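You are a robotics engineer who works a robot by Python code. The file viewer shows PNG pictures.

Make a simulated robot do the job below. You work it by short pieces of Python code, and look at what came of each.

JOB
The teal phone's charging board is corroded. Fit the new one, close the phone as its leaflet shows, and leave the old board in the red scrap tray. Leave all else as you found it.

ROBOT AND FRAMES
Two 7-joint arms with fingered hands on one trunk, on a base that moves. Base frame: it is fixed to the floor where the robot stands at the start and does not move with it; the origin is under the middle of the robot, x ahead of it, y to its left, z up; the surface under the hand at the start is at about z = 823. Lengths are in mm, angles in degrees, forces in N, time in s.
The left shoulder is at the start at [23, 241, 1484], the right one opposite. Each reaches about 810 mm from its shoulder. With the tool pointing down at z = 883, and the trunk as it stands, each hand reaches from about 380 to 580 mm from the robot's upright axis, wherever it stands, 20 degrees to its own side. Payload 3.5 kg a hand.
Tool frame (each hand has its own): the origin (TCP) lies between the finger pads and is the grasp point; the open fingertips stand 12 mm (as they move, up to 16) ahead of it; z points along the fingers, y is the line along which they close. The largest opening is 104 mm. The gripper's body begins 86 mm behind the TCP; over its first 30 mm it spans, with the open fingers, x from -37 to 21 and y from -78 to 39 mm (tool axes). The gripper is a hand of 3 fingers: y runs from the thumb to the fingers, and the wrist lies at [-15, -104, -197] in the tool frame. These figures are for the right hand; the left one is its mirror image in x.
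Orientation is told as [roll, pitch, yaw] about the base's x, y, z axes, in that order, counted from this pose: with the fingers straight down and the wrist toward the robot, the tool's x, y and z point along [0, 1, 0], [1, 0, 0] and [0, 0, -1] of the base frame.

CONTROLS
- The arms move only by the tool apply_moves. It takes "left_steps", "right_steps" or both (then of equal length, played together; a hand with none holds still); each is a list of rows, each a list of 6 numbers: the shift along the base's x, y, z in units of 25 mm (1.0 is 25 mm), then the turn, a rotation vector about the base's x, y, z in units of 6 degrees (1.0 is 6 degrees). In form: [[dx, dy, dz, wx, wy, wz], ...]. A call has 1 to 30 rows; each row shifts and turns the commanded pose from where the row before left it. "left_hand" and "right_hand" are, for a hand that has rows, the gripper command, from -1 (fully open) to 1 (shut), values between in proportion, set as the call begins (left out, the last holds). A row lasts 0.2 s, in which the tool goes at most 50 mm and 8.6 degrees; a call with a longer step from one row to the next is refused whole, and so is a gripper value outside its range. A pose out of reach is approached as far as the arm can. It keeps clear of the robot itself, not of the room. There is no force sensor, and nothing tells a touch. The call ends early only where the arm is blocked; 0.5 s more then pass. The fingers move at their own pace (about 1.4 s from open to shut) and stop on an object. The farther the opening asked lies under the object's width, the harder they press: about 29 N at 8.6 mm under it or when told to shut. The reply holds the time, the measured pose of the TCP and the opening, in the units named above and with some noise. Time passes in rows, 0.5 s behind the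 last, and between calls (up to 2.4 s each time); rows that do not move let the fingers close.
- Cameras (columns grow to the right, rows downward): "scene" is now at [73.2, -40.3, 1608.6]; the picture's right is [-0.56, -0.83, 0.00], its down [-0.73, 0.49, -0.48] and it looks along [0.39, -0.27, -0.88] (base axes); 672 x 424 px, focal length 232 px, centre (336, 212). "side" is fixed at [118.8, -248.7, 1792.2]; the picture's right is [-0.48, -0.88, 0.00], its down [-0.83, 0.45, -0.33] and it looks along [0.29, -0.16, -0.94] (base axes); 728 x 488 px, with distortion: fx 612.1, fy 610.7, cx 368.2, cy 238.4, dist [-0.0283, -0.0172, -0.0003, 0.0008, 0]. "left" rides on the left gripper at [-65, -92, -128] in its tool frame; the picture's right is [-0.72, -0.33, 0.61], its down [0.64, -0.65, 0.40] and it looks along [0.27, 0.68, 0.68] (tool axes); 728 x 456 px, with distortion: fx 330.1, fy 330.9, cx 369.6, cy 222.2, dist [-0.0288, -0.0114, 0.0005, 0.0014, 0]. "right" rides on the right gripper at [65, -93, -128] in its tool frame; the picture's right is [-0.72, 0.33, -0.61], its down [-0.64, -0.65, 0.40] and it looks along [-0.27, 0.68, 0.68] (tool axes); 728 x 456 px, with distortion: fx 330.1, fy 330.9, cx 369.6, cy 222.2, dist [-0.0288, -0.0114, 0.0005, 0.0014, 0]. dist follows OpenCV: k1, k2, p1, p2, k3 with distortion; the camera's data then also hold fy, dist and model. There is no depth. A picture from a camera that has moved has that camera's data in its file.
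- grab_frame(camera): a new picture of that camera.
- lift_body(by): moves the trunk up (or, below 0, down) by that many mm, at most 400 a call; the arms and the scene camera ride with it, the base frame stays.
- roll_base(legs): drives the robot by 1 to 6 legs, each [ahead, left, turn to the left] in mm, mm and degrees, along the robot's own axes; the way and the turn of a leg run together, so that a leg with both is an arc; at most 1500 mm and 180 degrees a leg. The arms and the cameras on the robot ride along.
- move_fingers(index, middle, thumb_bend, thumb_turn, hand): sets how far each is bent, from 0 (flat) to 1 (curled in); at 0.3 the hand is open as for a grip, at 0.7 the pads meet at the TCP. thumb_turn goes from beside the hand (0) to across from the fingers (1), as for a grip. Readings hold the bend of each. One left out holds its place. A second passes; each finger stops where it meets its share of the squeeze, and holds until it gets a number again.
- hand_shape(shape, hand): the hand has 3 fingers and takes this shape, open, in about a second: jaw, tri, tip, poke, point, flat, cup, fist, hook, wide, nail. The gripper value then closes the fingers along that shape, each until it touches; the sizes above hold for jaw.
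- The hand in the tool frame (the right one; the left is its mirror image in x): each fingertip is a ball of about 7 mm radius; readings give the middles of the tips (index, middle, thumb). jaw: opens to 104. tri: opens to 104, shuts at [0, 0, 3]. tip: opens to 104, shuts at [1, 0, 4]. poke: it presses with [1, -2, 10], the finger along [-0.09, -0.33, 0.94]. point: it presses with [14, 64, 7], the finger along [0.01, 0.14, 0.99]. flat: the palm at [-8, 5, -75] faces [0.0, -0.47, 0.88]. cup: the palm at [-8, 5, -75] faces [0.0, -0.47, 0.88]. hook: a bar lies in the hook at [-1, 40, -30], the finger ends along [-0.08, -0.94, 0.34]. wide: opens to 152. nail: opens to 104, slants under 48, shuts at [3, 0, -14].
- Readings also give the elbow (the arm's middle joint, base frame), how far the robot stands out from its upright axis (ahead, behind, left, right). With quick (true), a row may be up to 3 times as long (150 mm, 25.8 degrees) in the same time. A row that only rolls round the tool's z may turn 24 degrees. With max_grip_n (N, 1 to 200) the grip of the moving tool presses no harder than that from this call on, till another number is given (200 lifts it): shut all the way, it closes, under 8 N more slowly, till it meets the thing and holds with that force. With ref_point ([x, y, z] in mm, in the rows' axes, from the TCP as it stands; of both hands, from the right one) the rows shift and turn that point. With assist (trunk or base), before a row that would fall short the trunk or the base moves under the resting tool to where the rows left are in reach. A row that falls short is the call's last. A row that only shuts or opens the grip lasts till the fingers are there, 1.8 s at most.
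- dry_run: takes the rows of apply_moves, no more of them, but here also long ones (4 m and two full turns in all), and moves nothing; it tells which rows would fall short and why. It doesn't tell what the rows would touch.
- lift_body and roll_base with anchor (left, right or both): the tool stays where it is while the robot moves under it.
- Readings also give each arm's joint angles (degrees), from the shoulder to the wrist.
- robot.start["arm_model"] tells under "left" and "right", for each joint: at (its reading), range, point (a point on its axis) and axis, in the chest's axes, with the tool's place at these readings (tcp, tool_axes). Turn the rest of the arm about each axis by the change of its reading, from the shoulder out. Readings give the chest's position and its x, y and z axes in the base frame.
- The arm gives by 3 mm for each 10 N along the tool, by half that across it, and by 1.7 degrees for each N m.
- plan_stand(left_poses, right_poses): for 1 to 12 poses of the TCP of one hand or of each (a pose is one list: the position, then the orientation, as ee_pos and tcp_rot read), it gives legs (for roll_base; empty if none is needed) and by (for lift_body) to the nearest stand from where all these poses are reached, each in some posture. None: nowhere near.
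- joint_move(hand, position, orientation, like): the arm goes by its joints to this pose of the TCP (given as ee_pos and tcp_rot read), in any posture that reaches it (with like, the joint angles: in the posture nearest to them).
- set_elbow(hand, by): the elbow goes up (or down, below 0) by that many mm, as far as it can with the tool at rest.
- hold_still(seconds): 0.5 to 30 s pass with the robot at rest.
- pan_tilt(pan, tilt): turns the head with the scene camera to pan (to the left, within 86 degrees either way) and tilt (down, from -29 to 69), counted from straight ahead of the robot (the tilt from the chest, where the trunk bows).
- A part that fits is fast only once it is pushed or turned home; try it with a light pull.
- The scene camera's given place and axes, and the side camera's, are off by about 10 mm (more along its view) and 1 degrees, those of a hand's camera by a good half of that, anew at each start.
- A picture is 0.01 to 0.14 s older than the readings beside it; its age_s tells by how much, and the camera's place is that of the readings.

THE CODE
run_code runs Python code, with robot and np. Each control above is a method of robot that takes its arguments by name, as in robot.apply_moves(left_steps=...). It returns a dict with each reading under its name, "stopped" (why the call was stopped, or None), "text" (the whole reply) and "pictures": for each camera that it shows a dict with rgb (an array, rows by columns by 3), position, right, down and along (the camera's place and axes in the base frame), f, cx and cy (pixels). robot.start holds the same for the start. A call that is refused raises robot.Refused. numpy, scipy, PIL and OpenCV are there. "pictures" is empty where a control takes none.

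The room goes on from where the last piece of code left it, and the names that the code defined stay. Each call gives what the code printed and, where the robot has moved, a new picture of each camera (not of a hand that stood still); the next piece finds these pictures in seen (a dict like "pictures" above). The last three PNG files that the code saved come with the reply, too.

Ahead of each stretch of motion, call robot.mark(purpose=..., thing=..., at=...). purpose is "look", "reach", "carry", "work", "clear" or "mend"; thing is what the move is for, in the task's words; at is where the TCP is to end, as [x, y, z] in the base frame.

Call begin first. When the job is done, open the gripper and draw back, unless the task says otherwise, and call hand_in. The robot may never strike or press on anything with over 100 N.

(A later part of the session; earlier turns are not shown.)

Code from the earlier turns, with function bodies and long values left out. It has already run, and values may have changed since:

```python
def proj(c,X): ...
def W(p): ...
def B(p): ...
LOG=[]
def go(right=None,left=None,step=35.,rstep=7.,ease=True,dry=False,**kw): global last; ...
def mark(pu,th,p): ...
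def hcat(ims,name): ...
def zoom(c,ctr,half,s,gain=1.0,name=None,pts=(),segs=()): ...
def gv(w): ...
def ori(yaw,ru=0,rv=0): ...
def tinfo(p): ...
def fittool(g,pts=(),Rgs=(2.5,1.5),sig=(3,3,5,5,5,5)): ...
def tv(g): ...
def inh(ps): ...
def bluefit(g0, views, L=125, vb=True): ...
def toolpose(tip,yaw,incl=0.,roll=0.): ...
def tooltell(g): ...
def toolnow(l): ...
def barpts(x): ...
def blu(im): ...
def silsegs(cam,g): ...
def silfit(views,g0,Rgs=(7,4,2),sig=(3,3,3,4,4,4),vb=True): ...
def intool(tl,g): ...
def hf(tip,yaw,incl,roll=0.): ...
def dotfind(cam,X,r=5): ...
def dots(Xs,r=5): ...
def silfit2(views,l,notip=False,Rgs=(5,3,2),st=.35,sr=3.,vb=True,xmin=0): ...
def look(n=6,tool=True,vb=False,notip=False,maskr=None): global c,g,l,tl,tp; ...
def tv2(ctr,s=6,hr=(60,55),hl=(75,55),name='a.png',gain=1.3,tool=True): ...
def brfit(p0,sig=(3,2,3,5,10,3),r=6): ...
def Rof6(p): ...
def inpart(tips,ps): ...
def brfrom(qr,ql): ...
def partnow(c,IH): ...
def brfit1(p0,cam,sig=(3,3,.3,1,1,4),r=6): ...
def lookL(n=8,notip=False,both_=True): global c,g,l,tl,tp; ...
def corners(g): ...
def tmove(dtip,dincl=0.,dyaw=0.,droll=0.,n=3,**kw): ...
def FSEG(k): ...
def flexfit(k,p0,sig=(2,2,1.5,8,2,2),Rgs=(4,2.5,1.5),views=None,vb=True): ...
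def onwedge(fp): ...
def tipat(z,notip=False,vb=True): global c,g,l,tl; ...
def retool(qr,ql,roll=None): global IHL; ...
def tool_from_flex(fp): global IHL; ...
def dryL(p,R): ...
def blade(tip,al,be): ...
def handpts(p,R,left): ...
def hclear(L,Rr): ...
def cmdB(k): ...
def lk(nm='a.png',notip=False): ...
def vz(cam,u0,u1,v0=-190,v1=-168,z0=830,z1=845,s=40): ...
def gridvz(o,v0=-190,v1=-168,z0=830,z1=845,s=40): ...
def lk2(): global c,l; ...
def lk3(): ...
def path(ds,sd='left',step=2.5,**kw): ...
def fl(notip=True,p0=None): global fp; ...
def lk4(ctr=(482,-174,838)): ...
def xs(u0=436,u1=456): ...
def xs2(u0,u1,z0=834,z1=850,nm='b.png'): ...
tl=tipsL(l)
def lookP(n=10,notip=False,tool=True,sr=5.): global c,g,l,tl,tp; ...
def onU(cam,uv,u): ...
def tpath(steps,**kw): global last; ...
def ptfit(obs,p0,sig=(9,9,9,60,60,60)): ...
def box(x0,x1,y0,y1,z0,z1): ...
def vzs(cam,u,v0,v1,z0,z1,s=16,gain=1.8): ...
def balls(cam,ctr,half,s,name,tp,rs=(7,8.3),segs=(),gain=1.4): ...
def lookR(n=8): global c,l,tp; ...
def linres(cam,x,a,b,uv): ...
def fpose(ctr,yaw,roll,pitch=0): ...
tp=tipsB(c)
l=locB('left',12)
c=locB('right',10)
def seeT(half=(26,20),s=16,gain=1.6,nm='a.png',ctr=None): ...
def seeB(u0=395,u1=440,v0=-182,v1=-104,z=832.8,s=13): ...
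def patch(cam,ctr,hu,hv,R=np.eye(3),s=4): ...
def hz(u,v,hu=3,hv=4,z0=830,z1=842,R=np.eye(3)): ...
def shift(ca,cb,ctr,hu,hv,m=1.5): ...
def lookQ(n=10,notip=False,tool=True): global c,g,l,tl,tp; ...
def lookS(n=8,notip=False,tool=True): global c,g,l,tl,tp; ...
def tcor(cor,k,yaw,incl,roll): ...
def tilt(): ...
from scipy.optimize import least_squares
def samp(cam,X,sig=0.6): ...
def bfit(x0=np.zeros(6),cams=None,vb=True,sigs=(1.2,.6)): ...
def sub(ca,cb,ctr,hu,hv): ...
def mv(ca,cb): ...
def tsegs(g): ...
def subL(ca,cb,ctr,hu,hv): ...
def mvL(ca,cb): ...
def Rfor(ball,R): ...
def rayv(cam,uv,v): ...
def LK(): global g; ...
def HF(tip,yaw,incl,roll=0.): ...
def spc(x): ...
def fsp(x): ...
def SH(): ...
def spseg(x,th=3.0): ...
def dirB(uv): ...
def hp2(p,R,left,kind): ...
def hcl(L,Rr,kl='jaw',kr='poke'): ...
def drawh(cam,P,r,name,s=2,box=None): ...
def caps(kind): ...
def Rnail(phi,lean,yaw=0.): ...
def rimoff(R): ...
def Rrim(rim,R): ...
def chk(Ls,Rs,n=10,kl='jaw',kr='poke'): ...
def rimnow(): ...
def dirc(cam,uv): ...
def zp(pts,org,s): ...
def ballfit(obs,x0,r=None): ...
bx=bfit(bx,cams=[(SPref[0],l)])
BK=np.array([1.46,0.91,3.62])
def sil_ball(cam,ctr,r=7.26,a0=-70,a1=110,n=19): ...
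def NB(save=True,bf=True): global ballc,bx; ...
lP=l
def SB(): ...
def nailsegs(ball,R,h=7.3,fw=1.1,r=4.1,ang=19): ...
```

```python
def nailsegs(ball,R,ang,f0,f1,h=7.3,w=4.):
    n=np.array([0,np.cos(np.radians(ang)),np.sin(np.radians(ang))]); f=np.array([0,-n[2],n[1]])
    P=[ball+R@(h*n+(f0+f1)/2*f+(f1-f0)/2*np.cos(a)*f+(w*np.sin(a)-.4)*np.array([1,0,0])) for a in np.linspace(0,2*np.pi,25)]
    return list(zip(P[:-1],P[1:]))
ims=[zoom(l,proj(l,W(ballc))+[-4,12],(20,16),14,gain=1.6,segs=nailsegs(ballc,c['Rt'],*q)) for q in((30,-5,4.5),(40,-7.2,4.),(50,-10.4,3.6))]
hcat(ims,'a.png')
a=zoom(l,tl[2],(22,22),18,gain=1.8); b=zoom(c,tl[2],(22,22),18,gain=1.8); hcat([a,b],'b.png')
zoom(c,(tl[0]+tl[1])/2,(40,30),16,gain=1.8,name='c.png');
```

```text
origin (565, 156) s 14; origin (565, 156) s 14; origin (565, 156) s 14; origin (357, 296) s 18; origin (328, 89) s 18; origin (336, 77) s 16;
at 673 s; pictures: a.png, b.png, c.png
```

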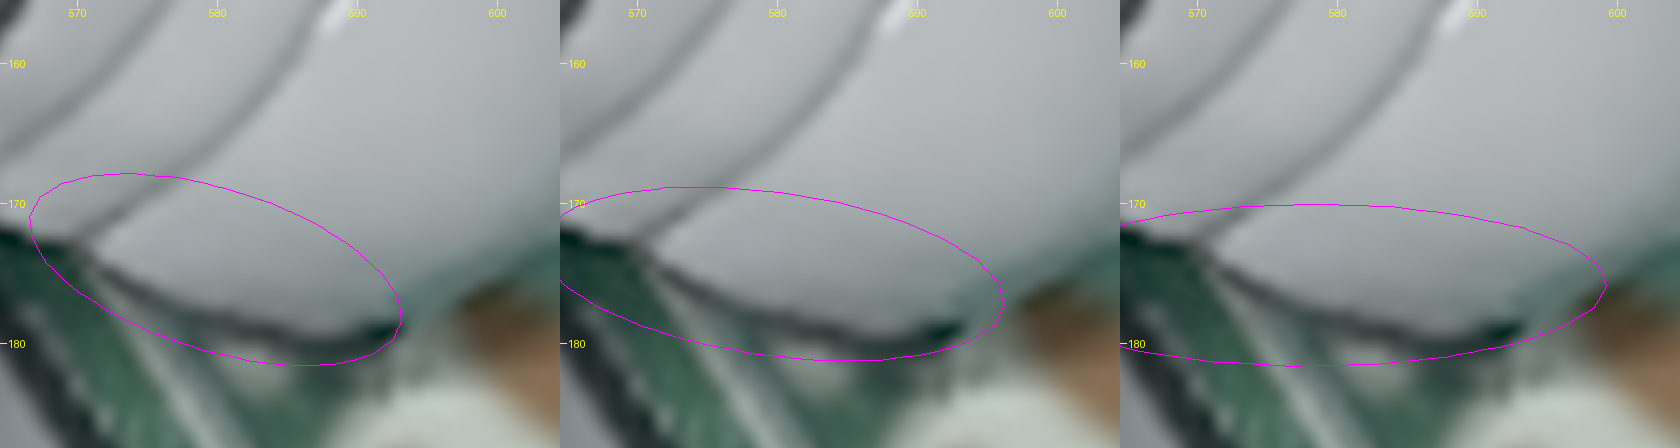

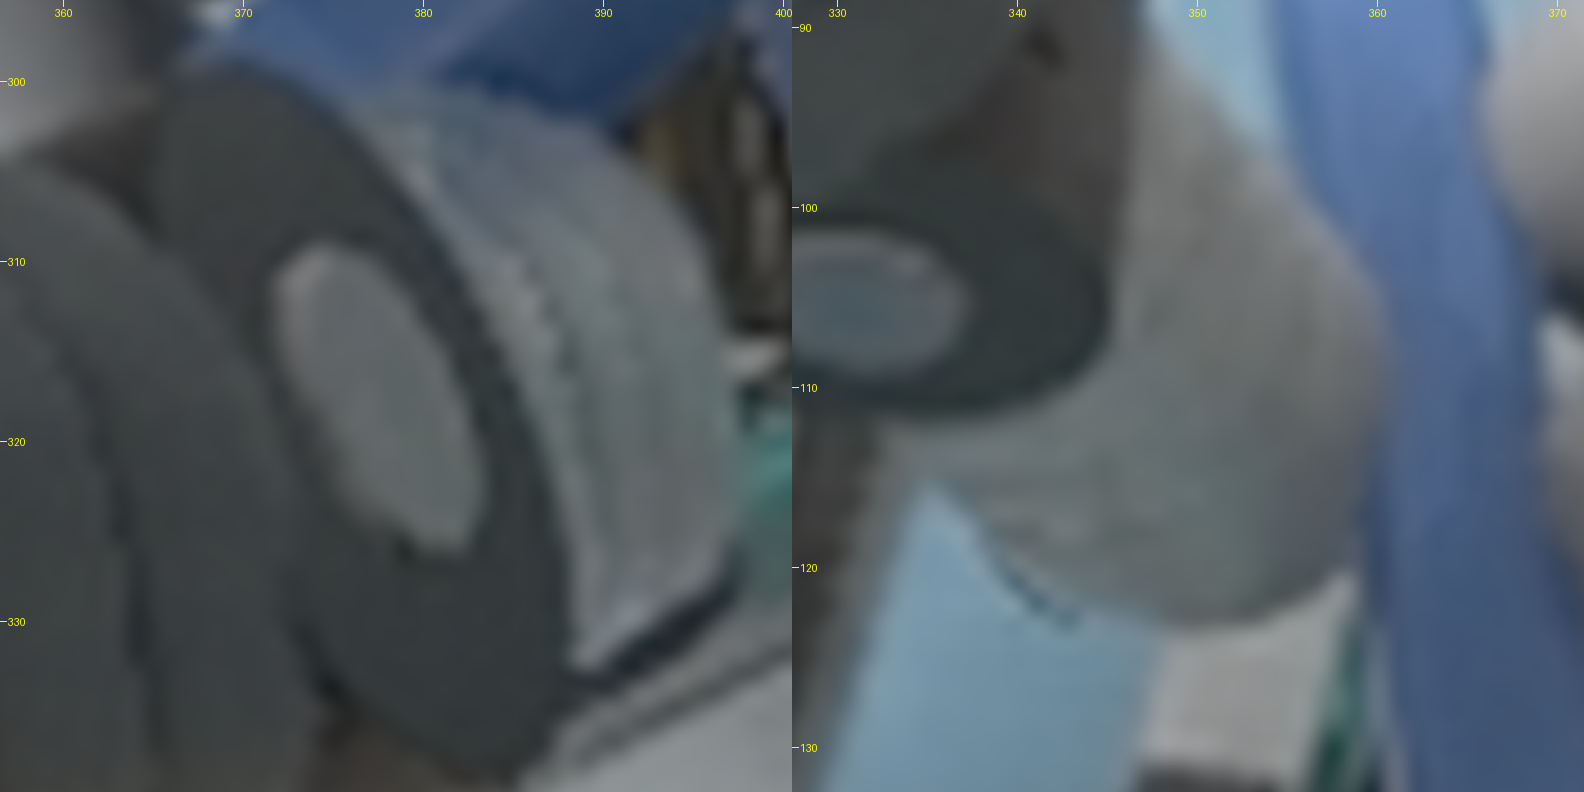

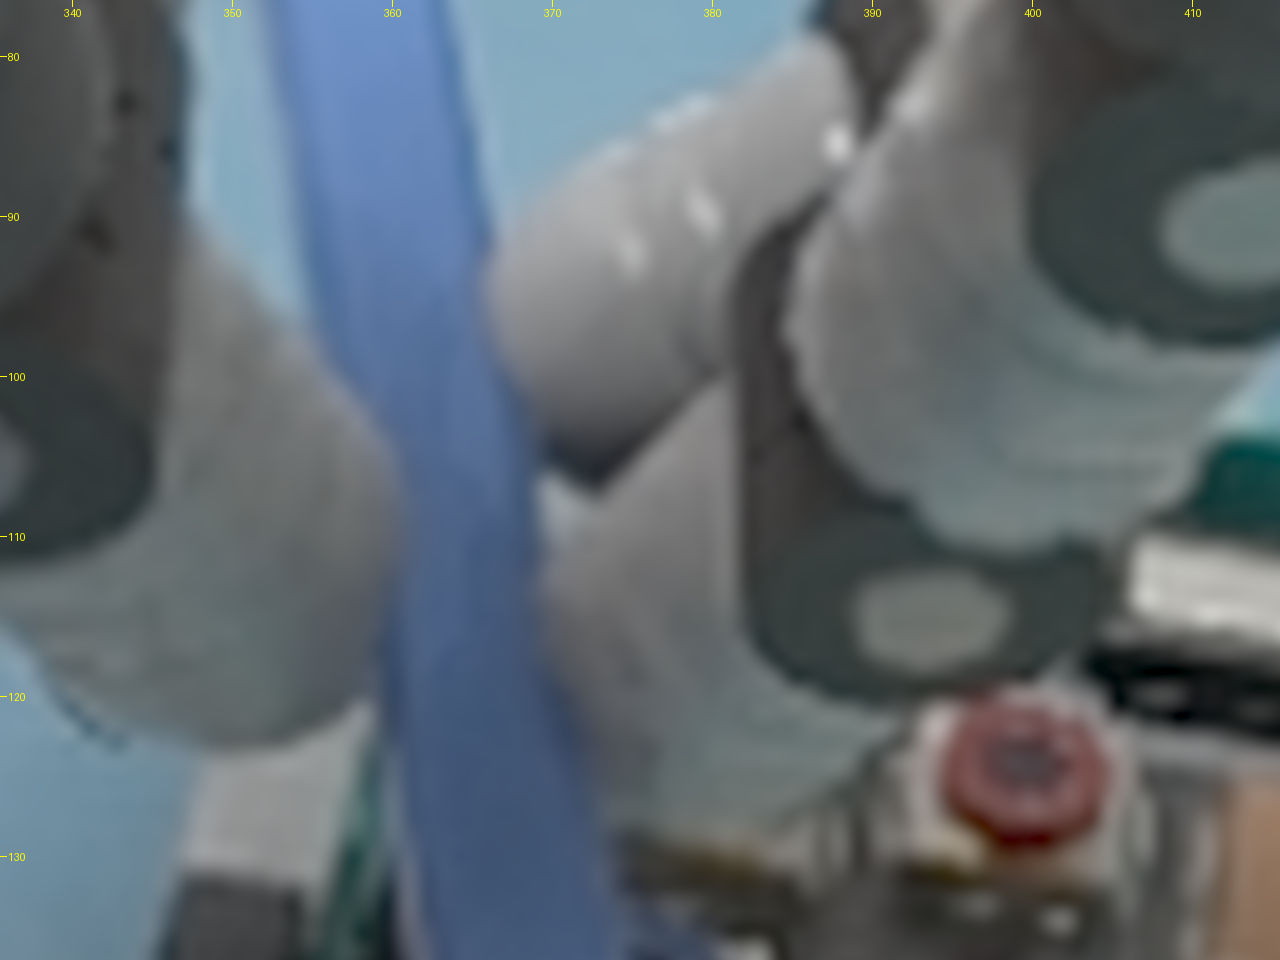

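```python
path([(0,0,3.2),(3,0,0.6),(2.6,0,0)],sd='right',step=3); NB()
```

```text
right t 673.6 bench [ 419.44 -125.51  846.  ] [ 31.2   12.1  -10.98] w 0.2 tips [[1.0, 1.4, 3.0], [-8.5, -4.0, -46.8], [5.9, -2.7, -41.3]] bend [0.71, 0.93, 1.0, 1.0] stop None []
R [ 419.13 -126.26  846.2 ] idx [ 420.51 -124.07  843.9 ] th [ 421.42 -143.3   884.31] | L [ 516.46 -109.21  863.73] -cmd [ 1.18 -0.71 -0.6 ] model [ 436.46 -134.53  840.83]
ball [ 420.56 -123.25  843.77] defl [0.45 0.02 0.05] med 0.06 rim [ 424.63 -122.62  835.91] R-cmd [-0.3   0.55 -0.54]
origin (531, 129) s 11;
at 674 s; pictures: scene, right, side, a.png
```

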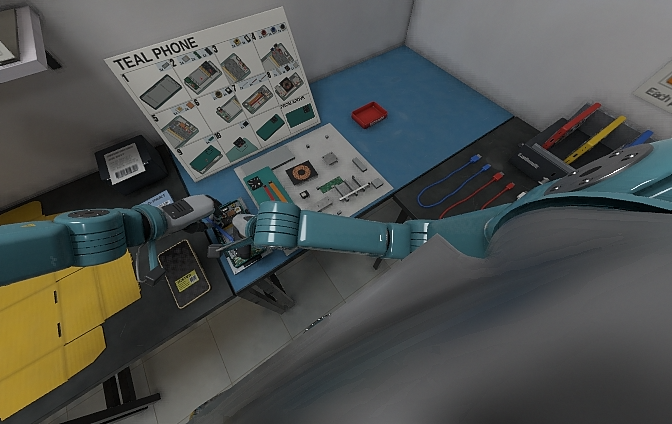

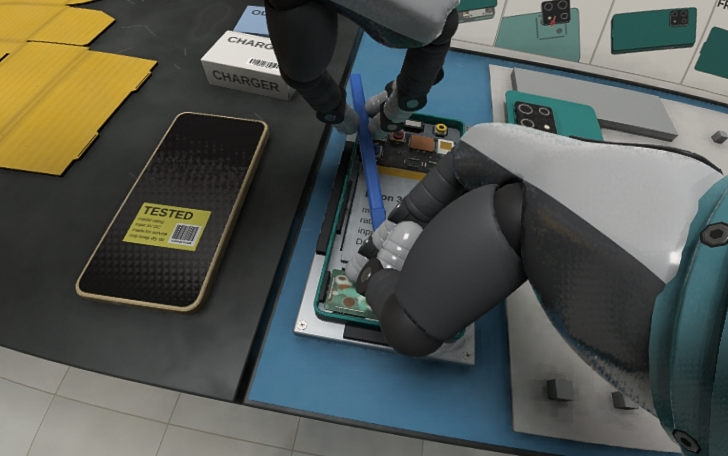

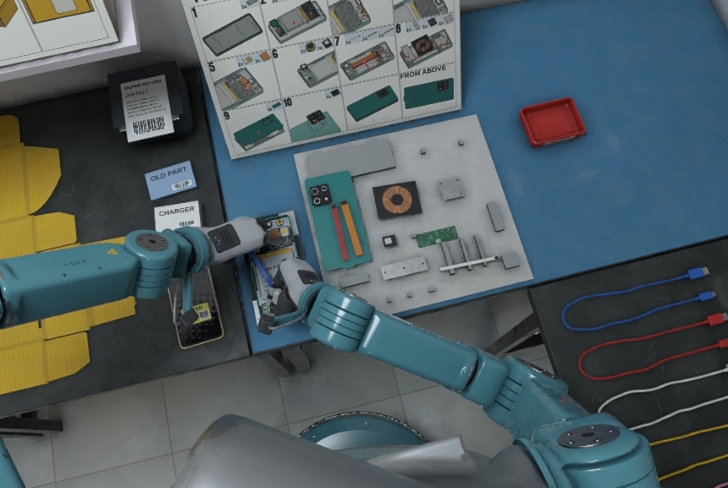

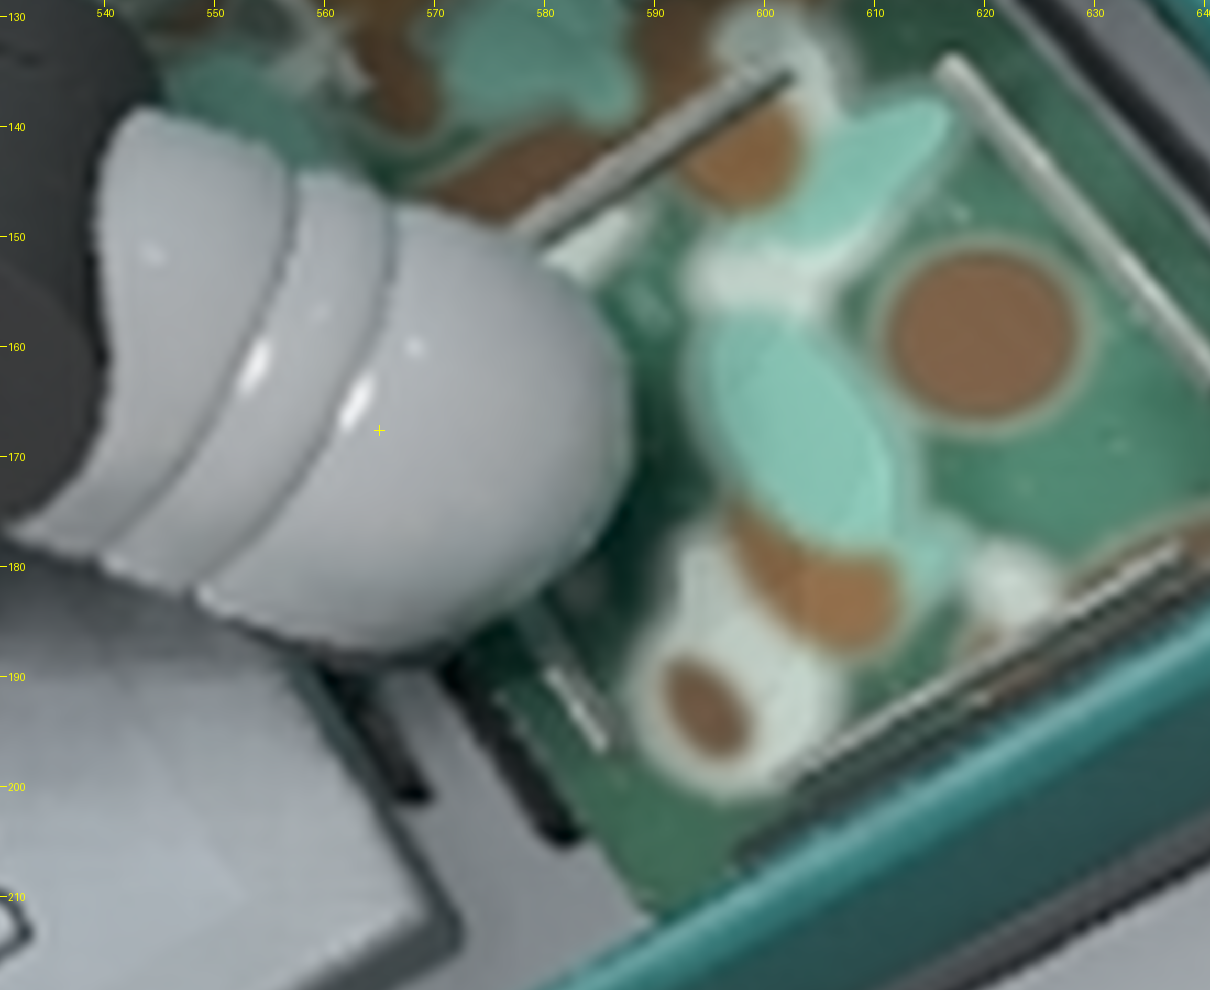

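```python
lP=l; path([(-0.5,0,-4.2)],sd='right',step=1.1); NB(); SB()
```

```text
right t 674.6 bench [ 420.63 -125.3   841.5 ] [ 31.2   12.1  -10.98] w 0.2 tips [[2.5, -0.8, 3.1], [-8.5, -4.0, -46.8], [5.9, -2.7, -41.3]] bend [0.71, 0.93, 1.0, 1.0] stop None []
R [ 419.78 -125.64  842.5 ] idx [ 419.45 -121.76  841.35] th [ 421.98 -142.75  880.58] | L [ 516.39 -109.26  863.73] -cmd [ 1.11 -0.75 -0.61] model [ 436.4  -134.58  840.79]
ball [ 419.65 -122.75  839.93] defl [-1.12 -0.11 -0.09] med 0.1 rim [ 423.74 -122.11  832.09] R-cmd [ 0.85  1.17 -0.04]
origin (531, 129) s 11; [('farL', [0.0, 0.2]), ('nearL', [0.0, 0.2]), ('nearR', [-0.2, 0.6]), ('batt', [0.0, 0.1])]
at 675 s; pictures: scene, right, side, a.png
```

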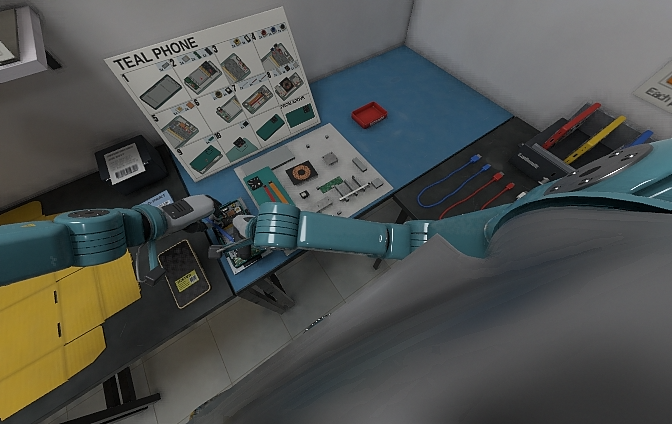

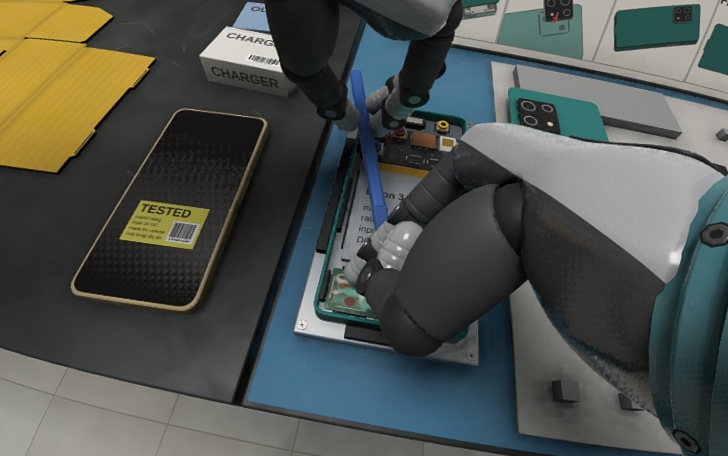

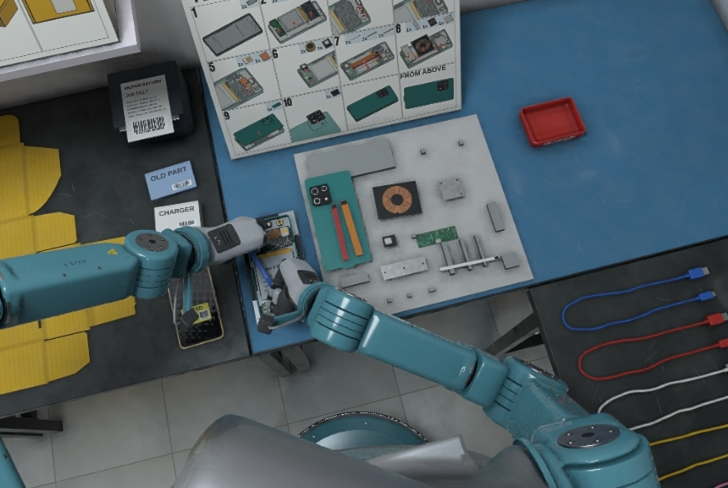

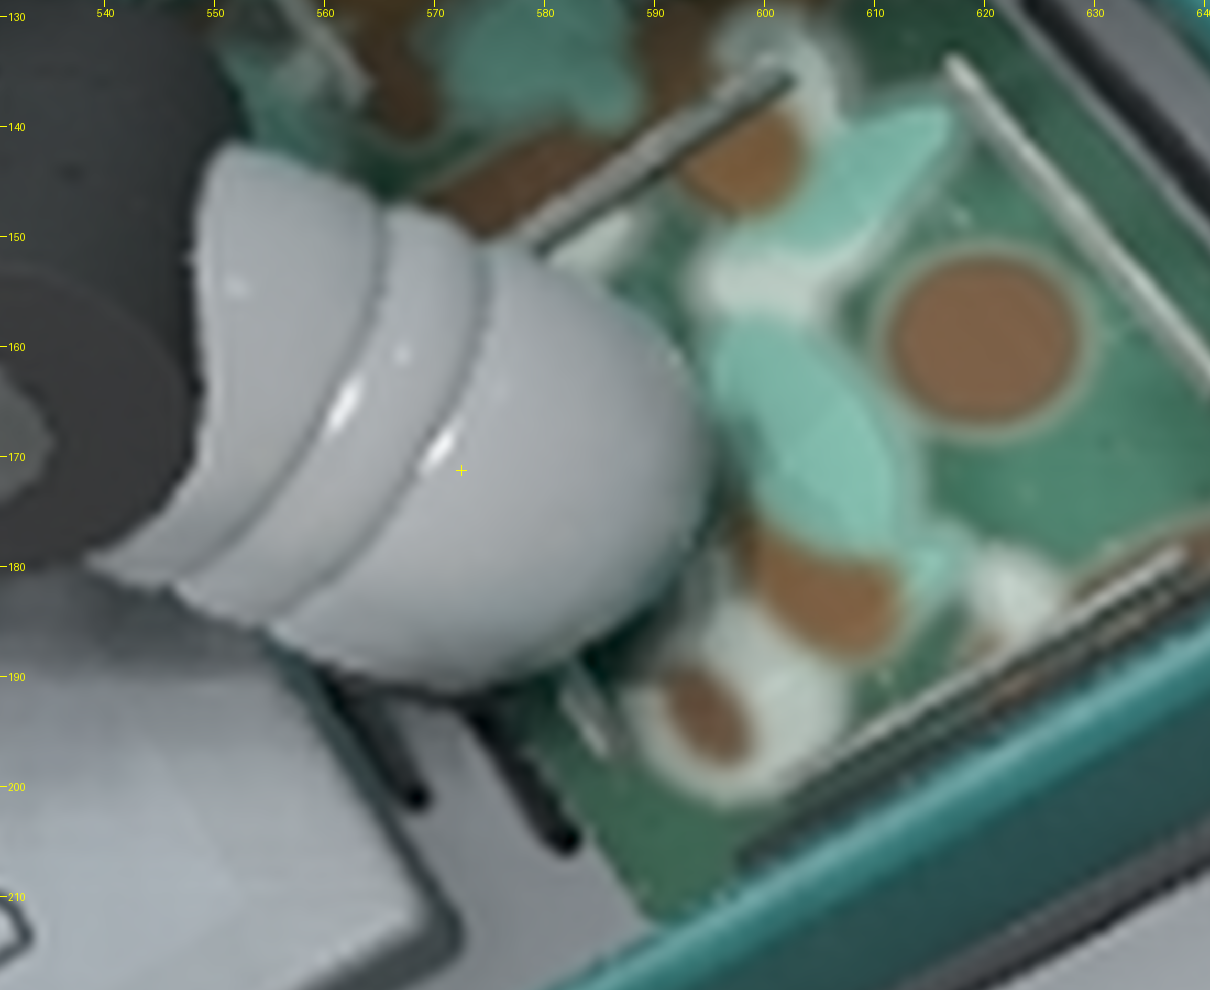

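```python
path([(-3.2,0,0)],sd='right',step=0.8); NB(); SB()
```

```text
right t 675.9 bench [ 417.33 -125.35  841.9 ] [ 31.4   12.   -11.08] w 0.2 tips [[2.5, -0.8, 3.1], [-8.5, -4.0, -46.8], [5.9, -2.7, -41.3]] bend [0.71, 0.93, 1.0, 1.0] stop None []
R [ 417.64 -126.29  841.89] idx [ 417.31 -122.42  840.73] th [ 419.84 -143.34  880.  ] | L [ 516.42 -109.3   863.72] -cmd [ 1.14 -0.79 -0.62] model [ 436.42 -134.6   840.8 ]
ball [ 417.27 -123.58  839.42] defl [-1.37 -0.28  0.02] med 0.15 rim [ 421.35 -122.96  831.57] R-cmd [ 1.91  0.51 -0.65]
origin (531, 129) s 11; [('farL', [-0.2, 0.2]), ('nearL', [-0.1, 0.1]), ('nearR', [-0.1, 0.4]), ('batt', [-0.2, 0.1])]
at 676 s; pictures: scene, side, a.png
```

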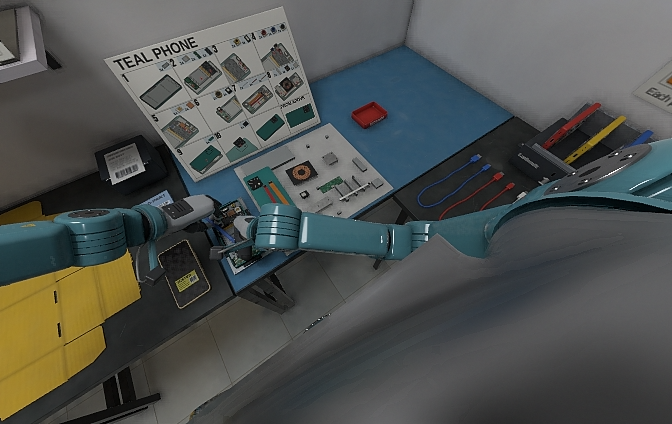

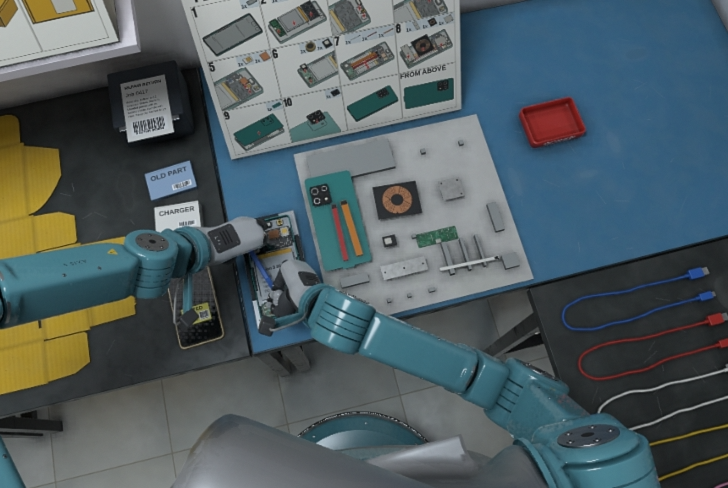

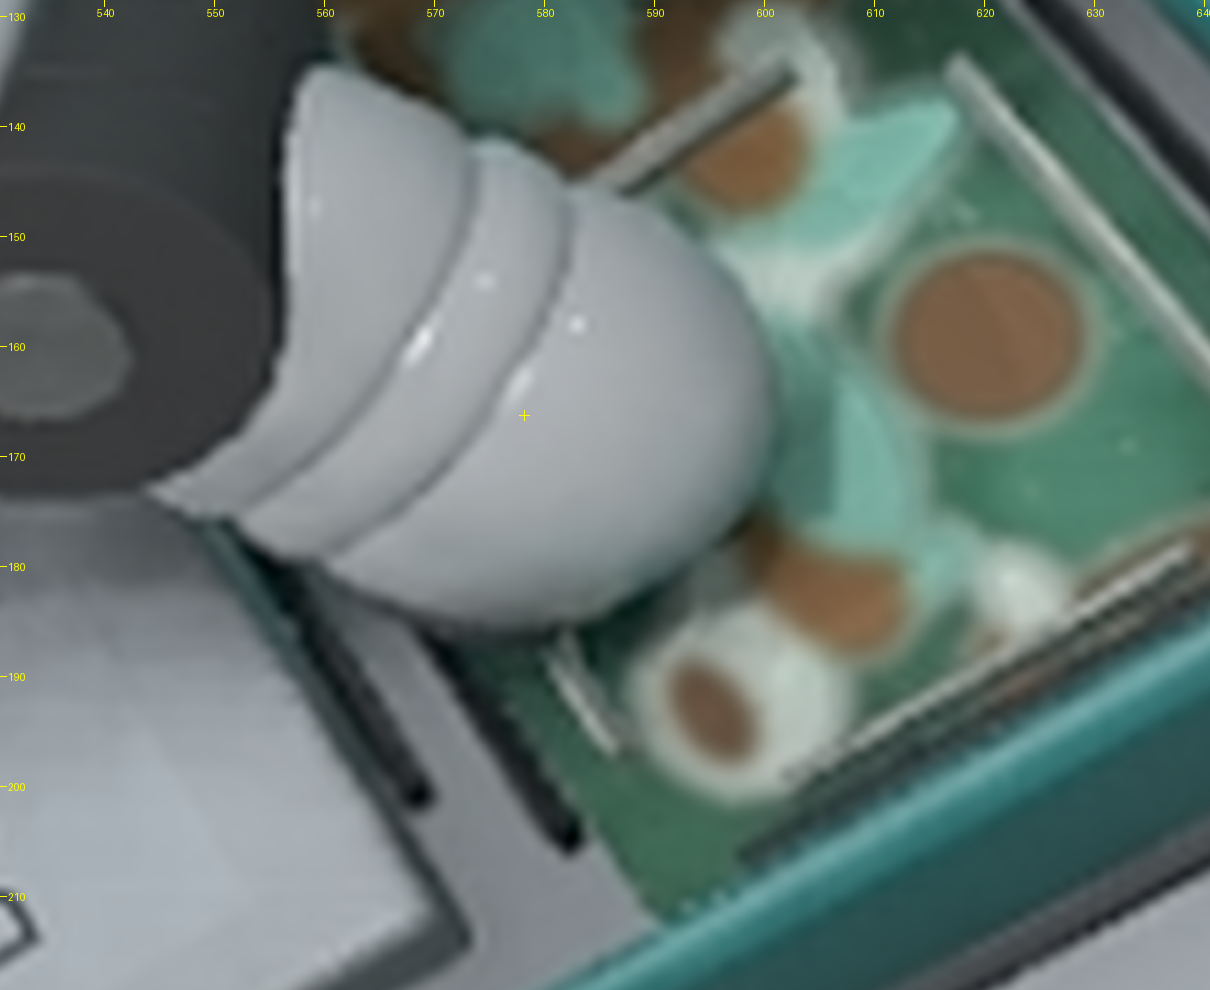

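```python
path([(-1.8,0,0)],sd='right',step=0.9); NB(); SB()
```

```text
right t 676.7 bench [ 415.37 -125.35  842.1 ] [ 31.1   11.9  -11.18] w 0.2 tips [[2.8, 0.7, 2.9], [-8.5, -4.0, -46.8], [5.9, -2.7, -41.3]] bend [0.71, 0.93, 1.0, 1.0] stop None []
R [ 416.14 -126.05  843.29] idx [ 417.35 -122.32  842.14] th [ 418.25 -143.12  881.4 ] | L [ 516.33 -109.29  863.8 ] -cmd [ 1.05 -0.79 -0.54] model [ 436.33 -134.62  840.88]
ball [ 417.11 -122.73  840.58] defl [-0.02  0.34 -0.23] med 0.4 rim [ 421.21 -122.1   832.74] R-cmd [2.2  0.75 0.75]
origin (531, 130) s 11; [('farL', [-0.1, 0.3]), ('nearL', [-0.1, 0.3]), ('nearR', [-0.1, 0.2]), ('batt', [-0.1, 0.2])]
at 677 s; pictures: scene, side, a.png
```

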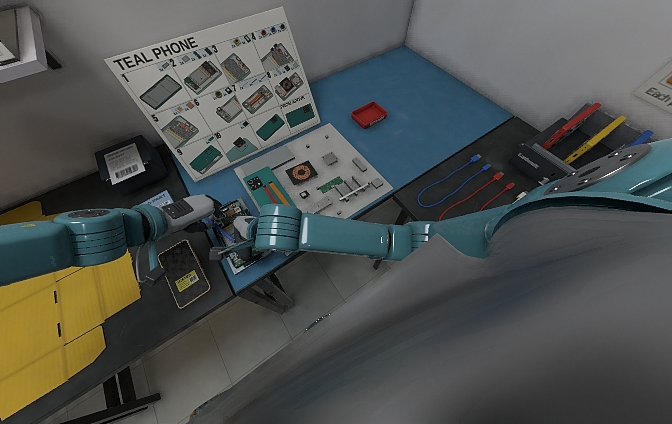

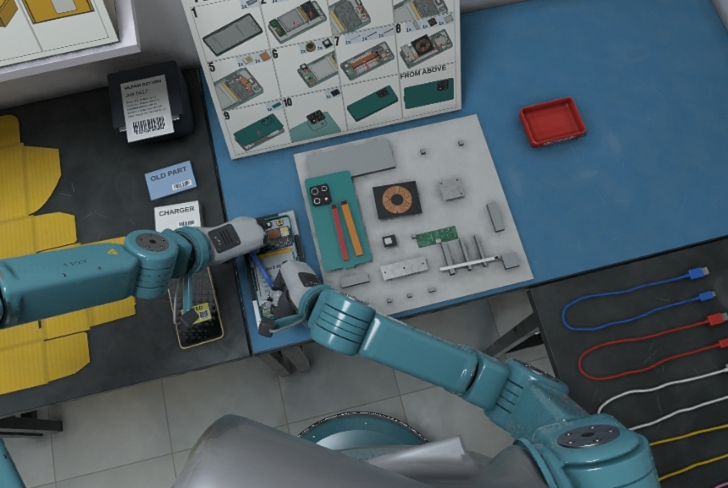

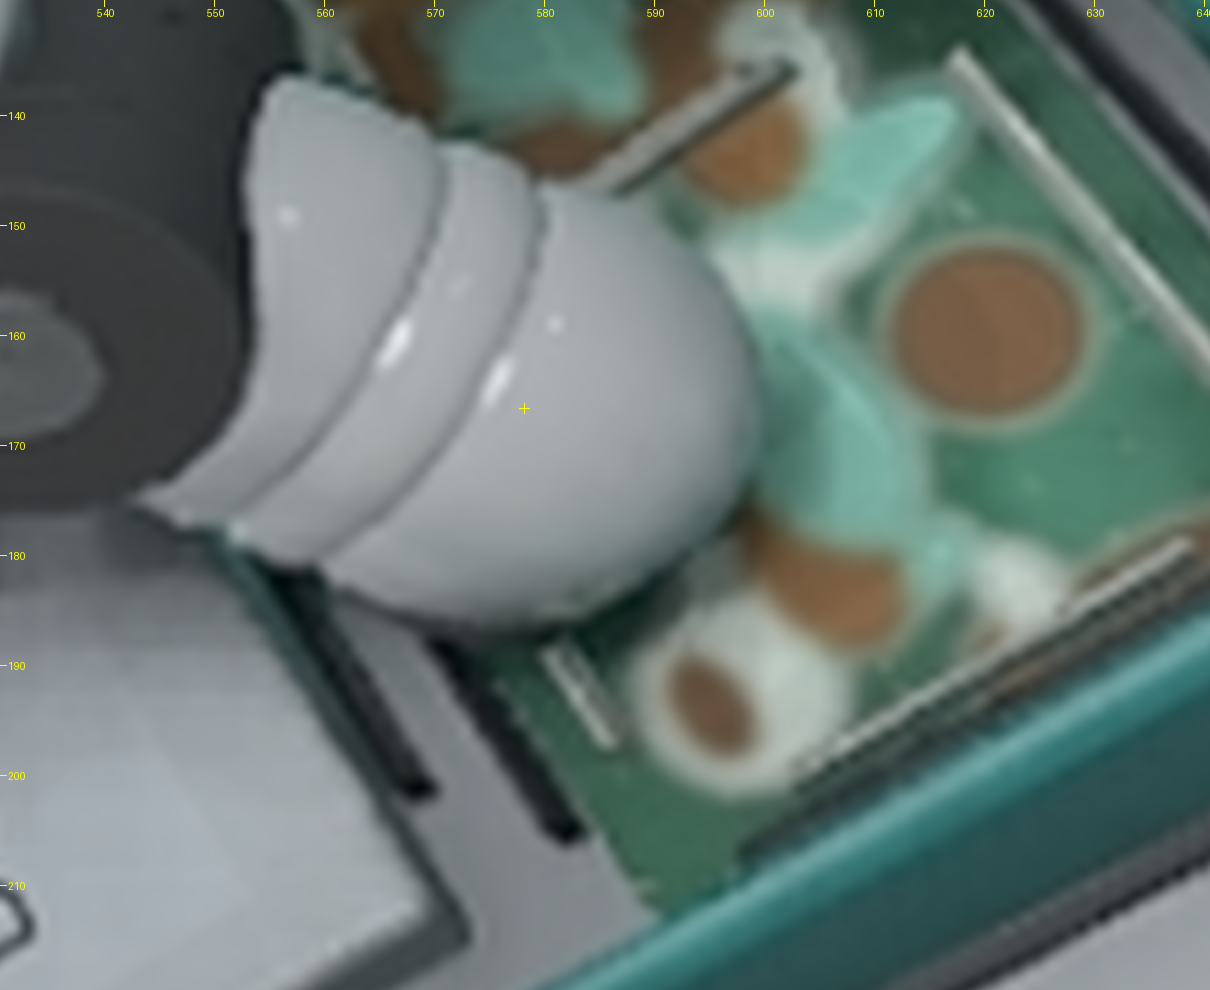

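```python
lQ=l; path([(-2.4,0,-0.5)],sd='right',step=0.8); NB(); SB()
def BS(): print('ball shift',shift(lQ,l,(418,-129,846),4,4,3)[0].round(2))
BS()
```

```text
right t 677.7 bench [ 412.76 -124.9   842.1 ] [ 31.2   11.9  -10.98] w 0.2 tips [[2.8, 0.7, 2.9], [-8.5, -4.0, -46.8], [5.9, -2.7, -41.3]] bend [0.71, 0.93, 1.0, 1.0] stop None []
R [ 413.85 -126.19  843.14] idx [ 415.06 -122.45  841.99] th [ 415.93 -143.25  881.25] | L [ 516.38 -109.22  863.67] -cmd [ 1.1  -0.71 -0.66] model [ 436.39 -134.53  840.74]
ball [ 415.33 -122.95  840.54] defl [ 0.48  0.25 -0.12] med 0.22 rim [ 419.43 -122.32  832.7 ] R-cmd [2.31 0.62 1.11]
origin (531, 129) s 11; [('farL', [-0.2, 0.3]), ('nearL', [-0.2, 0.2]), ('nearR', [-0.1, 0.2]), ('batt', [-0.2, 0.2])]
ball shift [-2.1 -0.1]
at 678 s; pictures: scene, side, a.png
```

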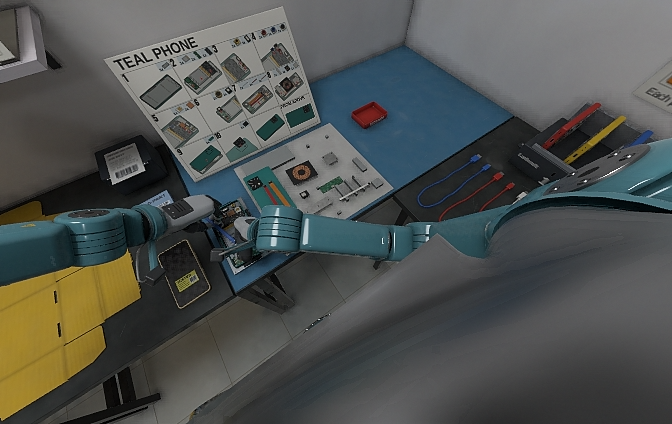

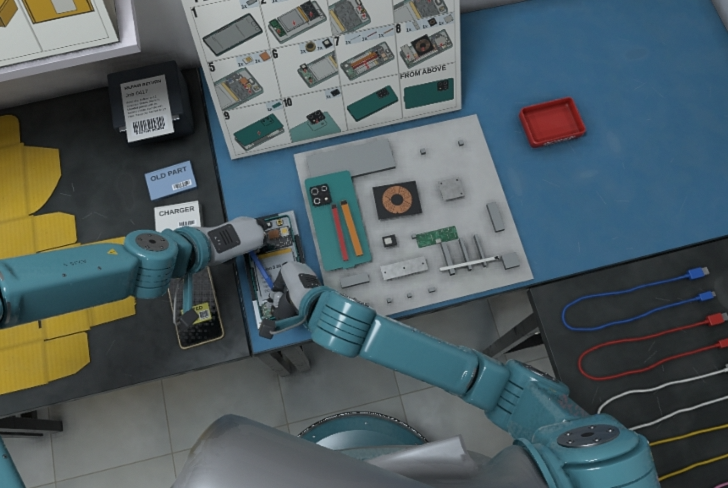

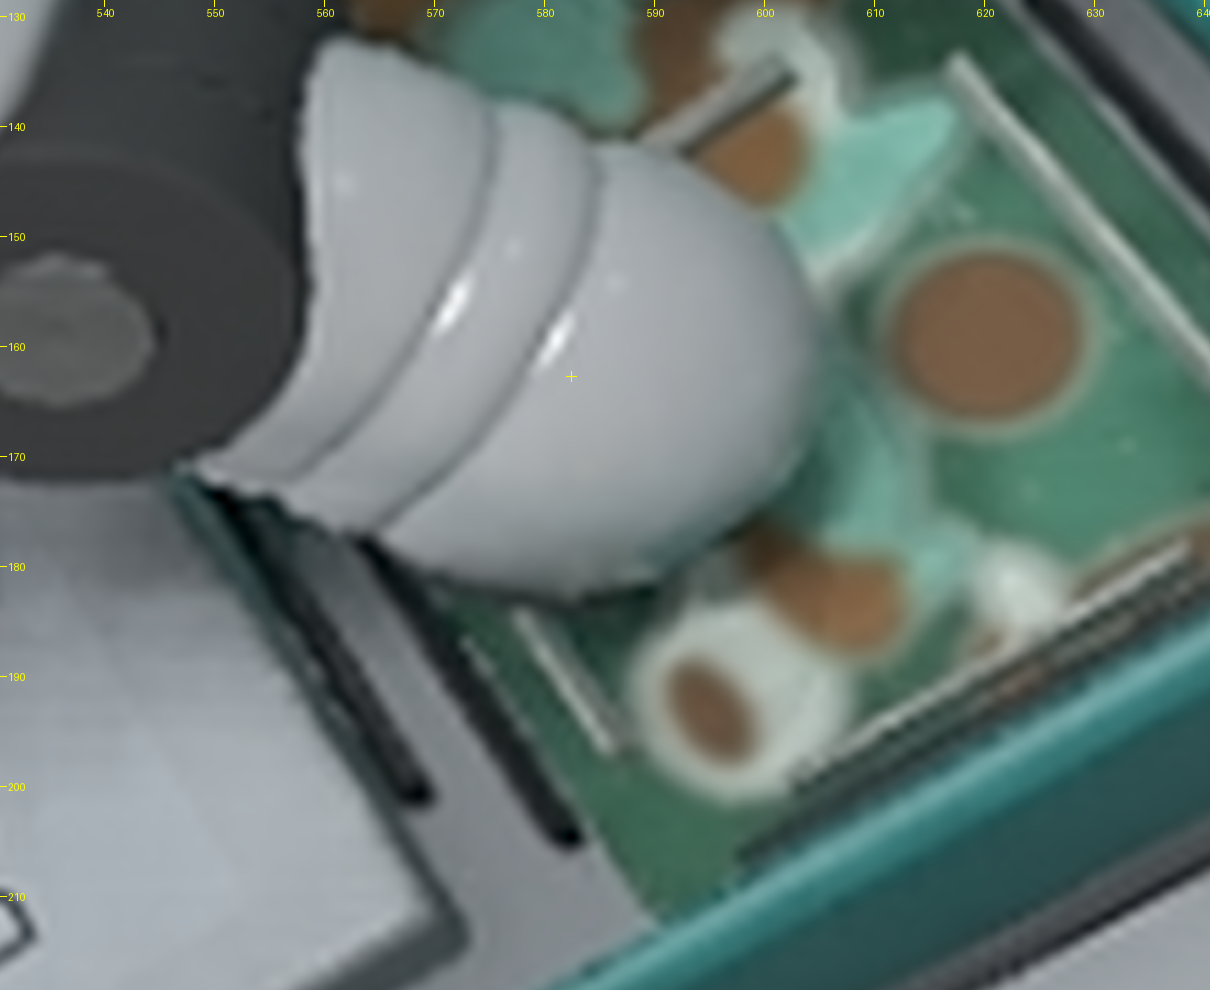

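```python
seenw=set()
for i,r in enumerate(LOG):
    for sd in('right','left'):
        if 'nail' in str(r.get(sd+'_shape')):
            k=round(r[sd+'_width']/1.5)
            if k in seenw: continue
            seenw.add(k); print(i,sd,r[sd+'_width'],r[sd+'_bend'],np.round(r[sd+'_fingertips'],1)[[0,2]].tolist())
```

```text
15 right 20.1 [0.72, 0.93, 0.5, 1.0] [[1.6, 18.0, -14.5], [3.1, -18.3, -15.4]]
16 right 20.8 [0.72, 0.93, 0.5, 1.0] [[1.6, 18.0, -14.5], [3.1, -18.3, -15.4]]
17 right 4.4 [0.75, 0.96, 0.5, 1.0] [[3.3, 8.7, -13.8], [3.3, -11.3, -14.6]]
21 right 3.4 [0.75, 1.0, 0.5, 1.0] [[4.2, 7.8, -12.9], [2.3, -10.7, -15.1]]
26 right 2.0 [0.75, 1.0, 0.5, 1.0] [[3.4, 7.0, -12.9], [2.3, -10.7, -15.1]]
34 right 6.9 [0.75, 1.0, 0.5, 1.0] [[2.9, 9.9, -14.4], [4.4, -13.0, -15.1]]
35 right 17.7 [0.72, 0.94, 0.5, 1.0] [[2.8, 15.8, -14.1], [3.2, -16.6, -15.2]]
50 right 34.6 [0.69, 0.93, 0.48, 1.0] [[2.1, 24.4, -14.0], [1.7, -24.5, -14.8]]
54 right 35.7 [0.66, 0.93, 0.46, 1.0] [[2.1, 26.2, -14.1], [2.2, -26.1, -14.7]]
55 right 33.6 [0.7, 0.93, 0.47, 1.0] [[2.1, 23.1, -13.7], [2.0, -25.1, -15.1]]
82 right 95.0 [0.33, 0.93, 0.34, 0.98] [[-0.5, 52.9, 4.1], [0.0, -56.2, 1.1]]
83 right 54.4 [0.56, 0.93, 0.38, 1.0] [[0.8, 32.8, -8.8], [0.0, -34.4, -10.0]]
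84 right 56.0 [0.53, 0.93, 0.38, 1.0] [[0.3, 34.9, -8.1], [-0.1, -35.8, -9.0]]
88 right 52.5 [0.63, 1.0, 0.38, 1.0] [[1.2, 27.0, -11.7], [0.4, -31.0, -12.6]]
93 right 56.3 [0.53, 0.93, 0.38, 1.0] [[0.0, 35.1, -6.5], [-0.8, -38.0, -8.7]]
96 right 47.3 [0.6, 0.93, 0.39, 1.0] [[0.6, 30.7, -14.2], [0.8, -31.2, -12.8]]
104 right 60.6 [0.51, 0.99, 0.38, 1.0] [[0.5, 35.8, -3.6], [-0.9, -35.4, -5.8]]
106 right 58.7 [0.59, 0.95, 0.38, 1.0] [[1.2, 28.1, -5.7], [0.1, -29.4, -7.0]]
116 right 40.8 [0.65, 0.93, 0.42, 1.0] [[1.1, 26.8, -13.9], [1.0, -28.1, -14.6]]
117 left 91.0 [0.32, 0.93, 0.35, 0.98] [[0.3, 57.2, 3.7], [-0.4, -55.3, 3.2]]
123 left 37.0 [0.67, 0.93, 0.46, 1.0] [[-2.5, 25.1, -14.0], [-2.0, -26.1, -15.4]]
127 right 41.3 [0.64, 0.93, 0.42, 1.0] [[0.0, 27.1, -14.3], [1.0, -28.1, -14.6]]
138 right 0.0 [0.77, 1.0, 1.0, 1.0] [[4.7, 5.0, -14.1], [3.3, -8.1, -15.5]]
141 right 43.1 [0.63, 0.93, 0.4, 1.0] [[0.6, 28.8, -14.3], [1.3, -30.1, -15.4]]
143 right 30.1 [0.71, 0.96, 0.5, 1.0] [[2.0, 21.0, -14.5], [0.8, -25.2, -14.8]]
144 right 27.8 [0.71, 0.97, 0.5, 1.0] [[1.9, 20.1, -13.9], [2.4, -23.0, -15.2]]
145 right 26.9 [0.71, 0.97, 0.5, 1.0] [[2.0, 20.2, -13.2], [2.4, -23.0, -15.2]]
147 right 45.1 [0.61, 0.93, 0.41, 1.0] [[1.0, 29.7, -14.6], [0.5, -29.4, -15.3]]
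152 right 11.2 [0.76, 0.98, 0.5, 1.0] [[3.5, 7.9, -15.4], [2.0, -16.1, -16.5]]
153 right 12.5 [0.73, 0.93, 0.5, 1.0] [[2.4, 12.6, -14.4], [2.3, -12.9, -15.0]]
155 right 25.6 [0.72, 0.93, 0.5, 1.0] [[1.9, 18.9, -13.1], [3.4, -22.6, -14.2]]
168 right 78.0 [0.39, 0.93, 0.4, 0.99] [[0.5, 47.0, 4.3], [0.5, -48.2, 3.0]]
184 right 88.5 [0.37, 0.93, 0.39, 0.99] [[1.2, 45.7, 6.1], [0.5, -48.0, 3.4]]
185 right 79.8 [0.39, 0.93, 0.39, 0.99] [[0.9, 48.1, 3.6], [-0.1, -47.6, 3.6]]
186 right 80.3 [0.4, 0.93, 0.39, 0.99] [[0.1, 45.6, 3.9], [0.4, -47.7, 3.9]]
187 right 83.1 [0.38, 0.93, 0.39, 0.99] [[0.7, 46.8, 4.1], [0.4, -47.7, 3.9]]
194 right 17.0 [0.72, 0.97, 0.5, 1.0] [[4.0, 16.0, -13.4], [1.4, -19.2, -15.0]]
197 right 31.5 [0.7, 0.93, 0.5, 1.0] [[1.4, 23.0, -14.1], [1.3, -24.1, -14.7]]
250 right 24.6 [0.71, 0.93, 0.5, 1.0] [[1.7, 19.5, -14.3], [3.5, -21.0, -16.1]]
271 right 22.3 [0.72, 0.93, 0.5, 1.0] [[2.7, 16.6, -13.2], [1.5, -16.9, -15.2]]
439 right 38.8 [0.66, 0.93, 0.43, 1.0] [[2.2, 25.7, -13.7], [2.2, -25.0, -15.1]]
at 678 s; pictures: none, as the robot has not moved
```

```python
mark('reach','old charging board',(387,-122,845))
RU=ori(0,0,0); p,R=cmdB('right')
go(right=[(p+[0,0,6],R),(np.array([388,-123,860.]),RU)],step=20)
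last=robot.hand_shape(shape='nail',hand='right'); LOG.append(last)
go(right=[(np.array([387,-122,843.]),RU)],step=3,right_hand=gv(57),max_grip_n=30)
lookS(tool=False)
zoom(l,tp[0]+[4,0,4],(70,60),9,gain=1.4,pts=[tp[0]],name='a.png'); zoom(c,tp[0],(60,50),10,gain=1.4,pts=[tp[0]],name='b.png');
```

```text
right t 679.5 bench [ 389.67 -121.29  860.2 ] [ 0.   -0.2  -0.18] w 0.2 tips [[2.3, 1.0, 2.5], [-8.5, -4.0, -46.8], [5.9, -2.7, -41.3]] bend [0.71, 0.93, 1.0, 1.0] stop None []
right t 682.1 bench [ 388.2  -120.43  840.7 ] [ 0.1  -0.1  -0.28] w 57.3 tips [[-0.7, 35.3, -6.7], [-8.5, -4.0, -46.8], [-0.4, -36.4, -6.5]] bend [0.53, 0.93, 0.38, 1.0] stop None []
R [ 387.76 -120.35  842.42] idx [ 423.04 -121.23  849.19] th [ 351.35 -120.59  848.83] | L [ 516.37 -109.22  863.74] -cmd [ 1.09 -0.71 -0.6 ] model [ 436.38 -134.52  840.78]
origin (468, 113) s 9; origin (331, 173) s 10;
at 682 s; pictures: scene, right, side, a.png, b.png
```

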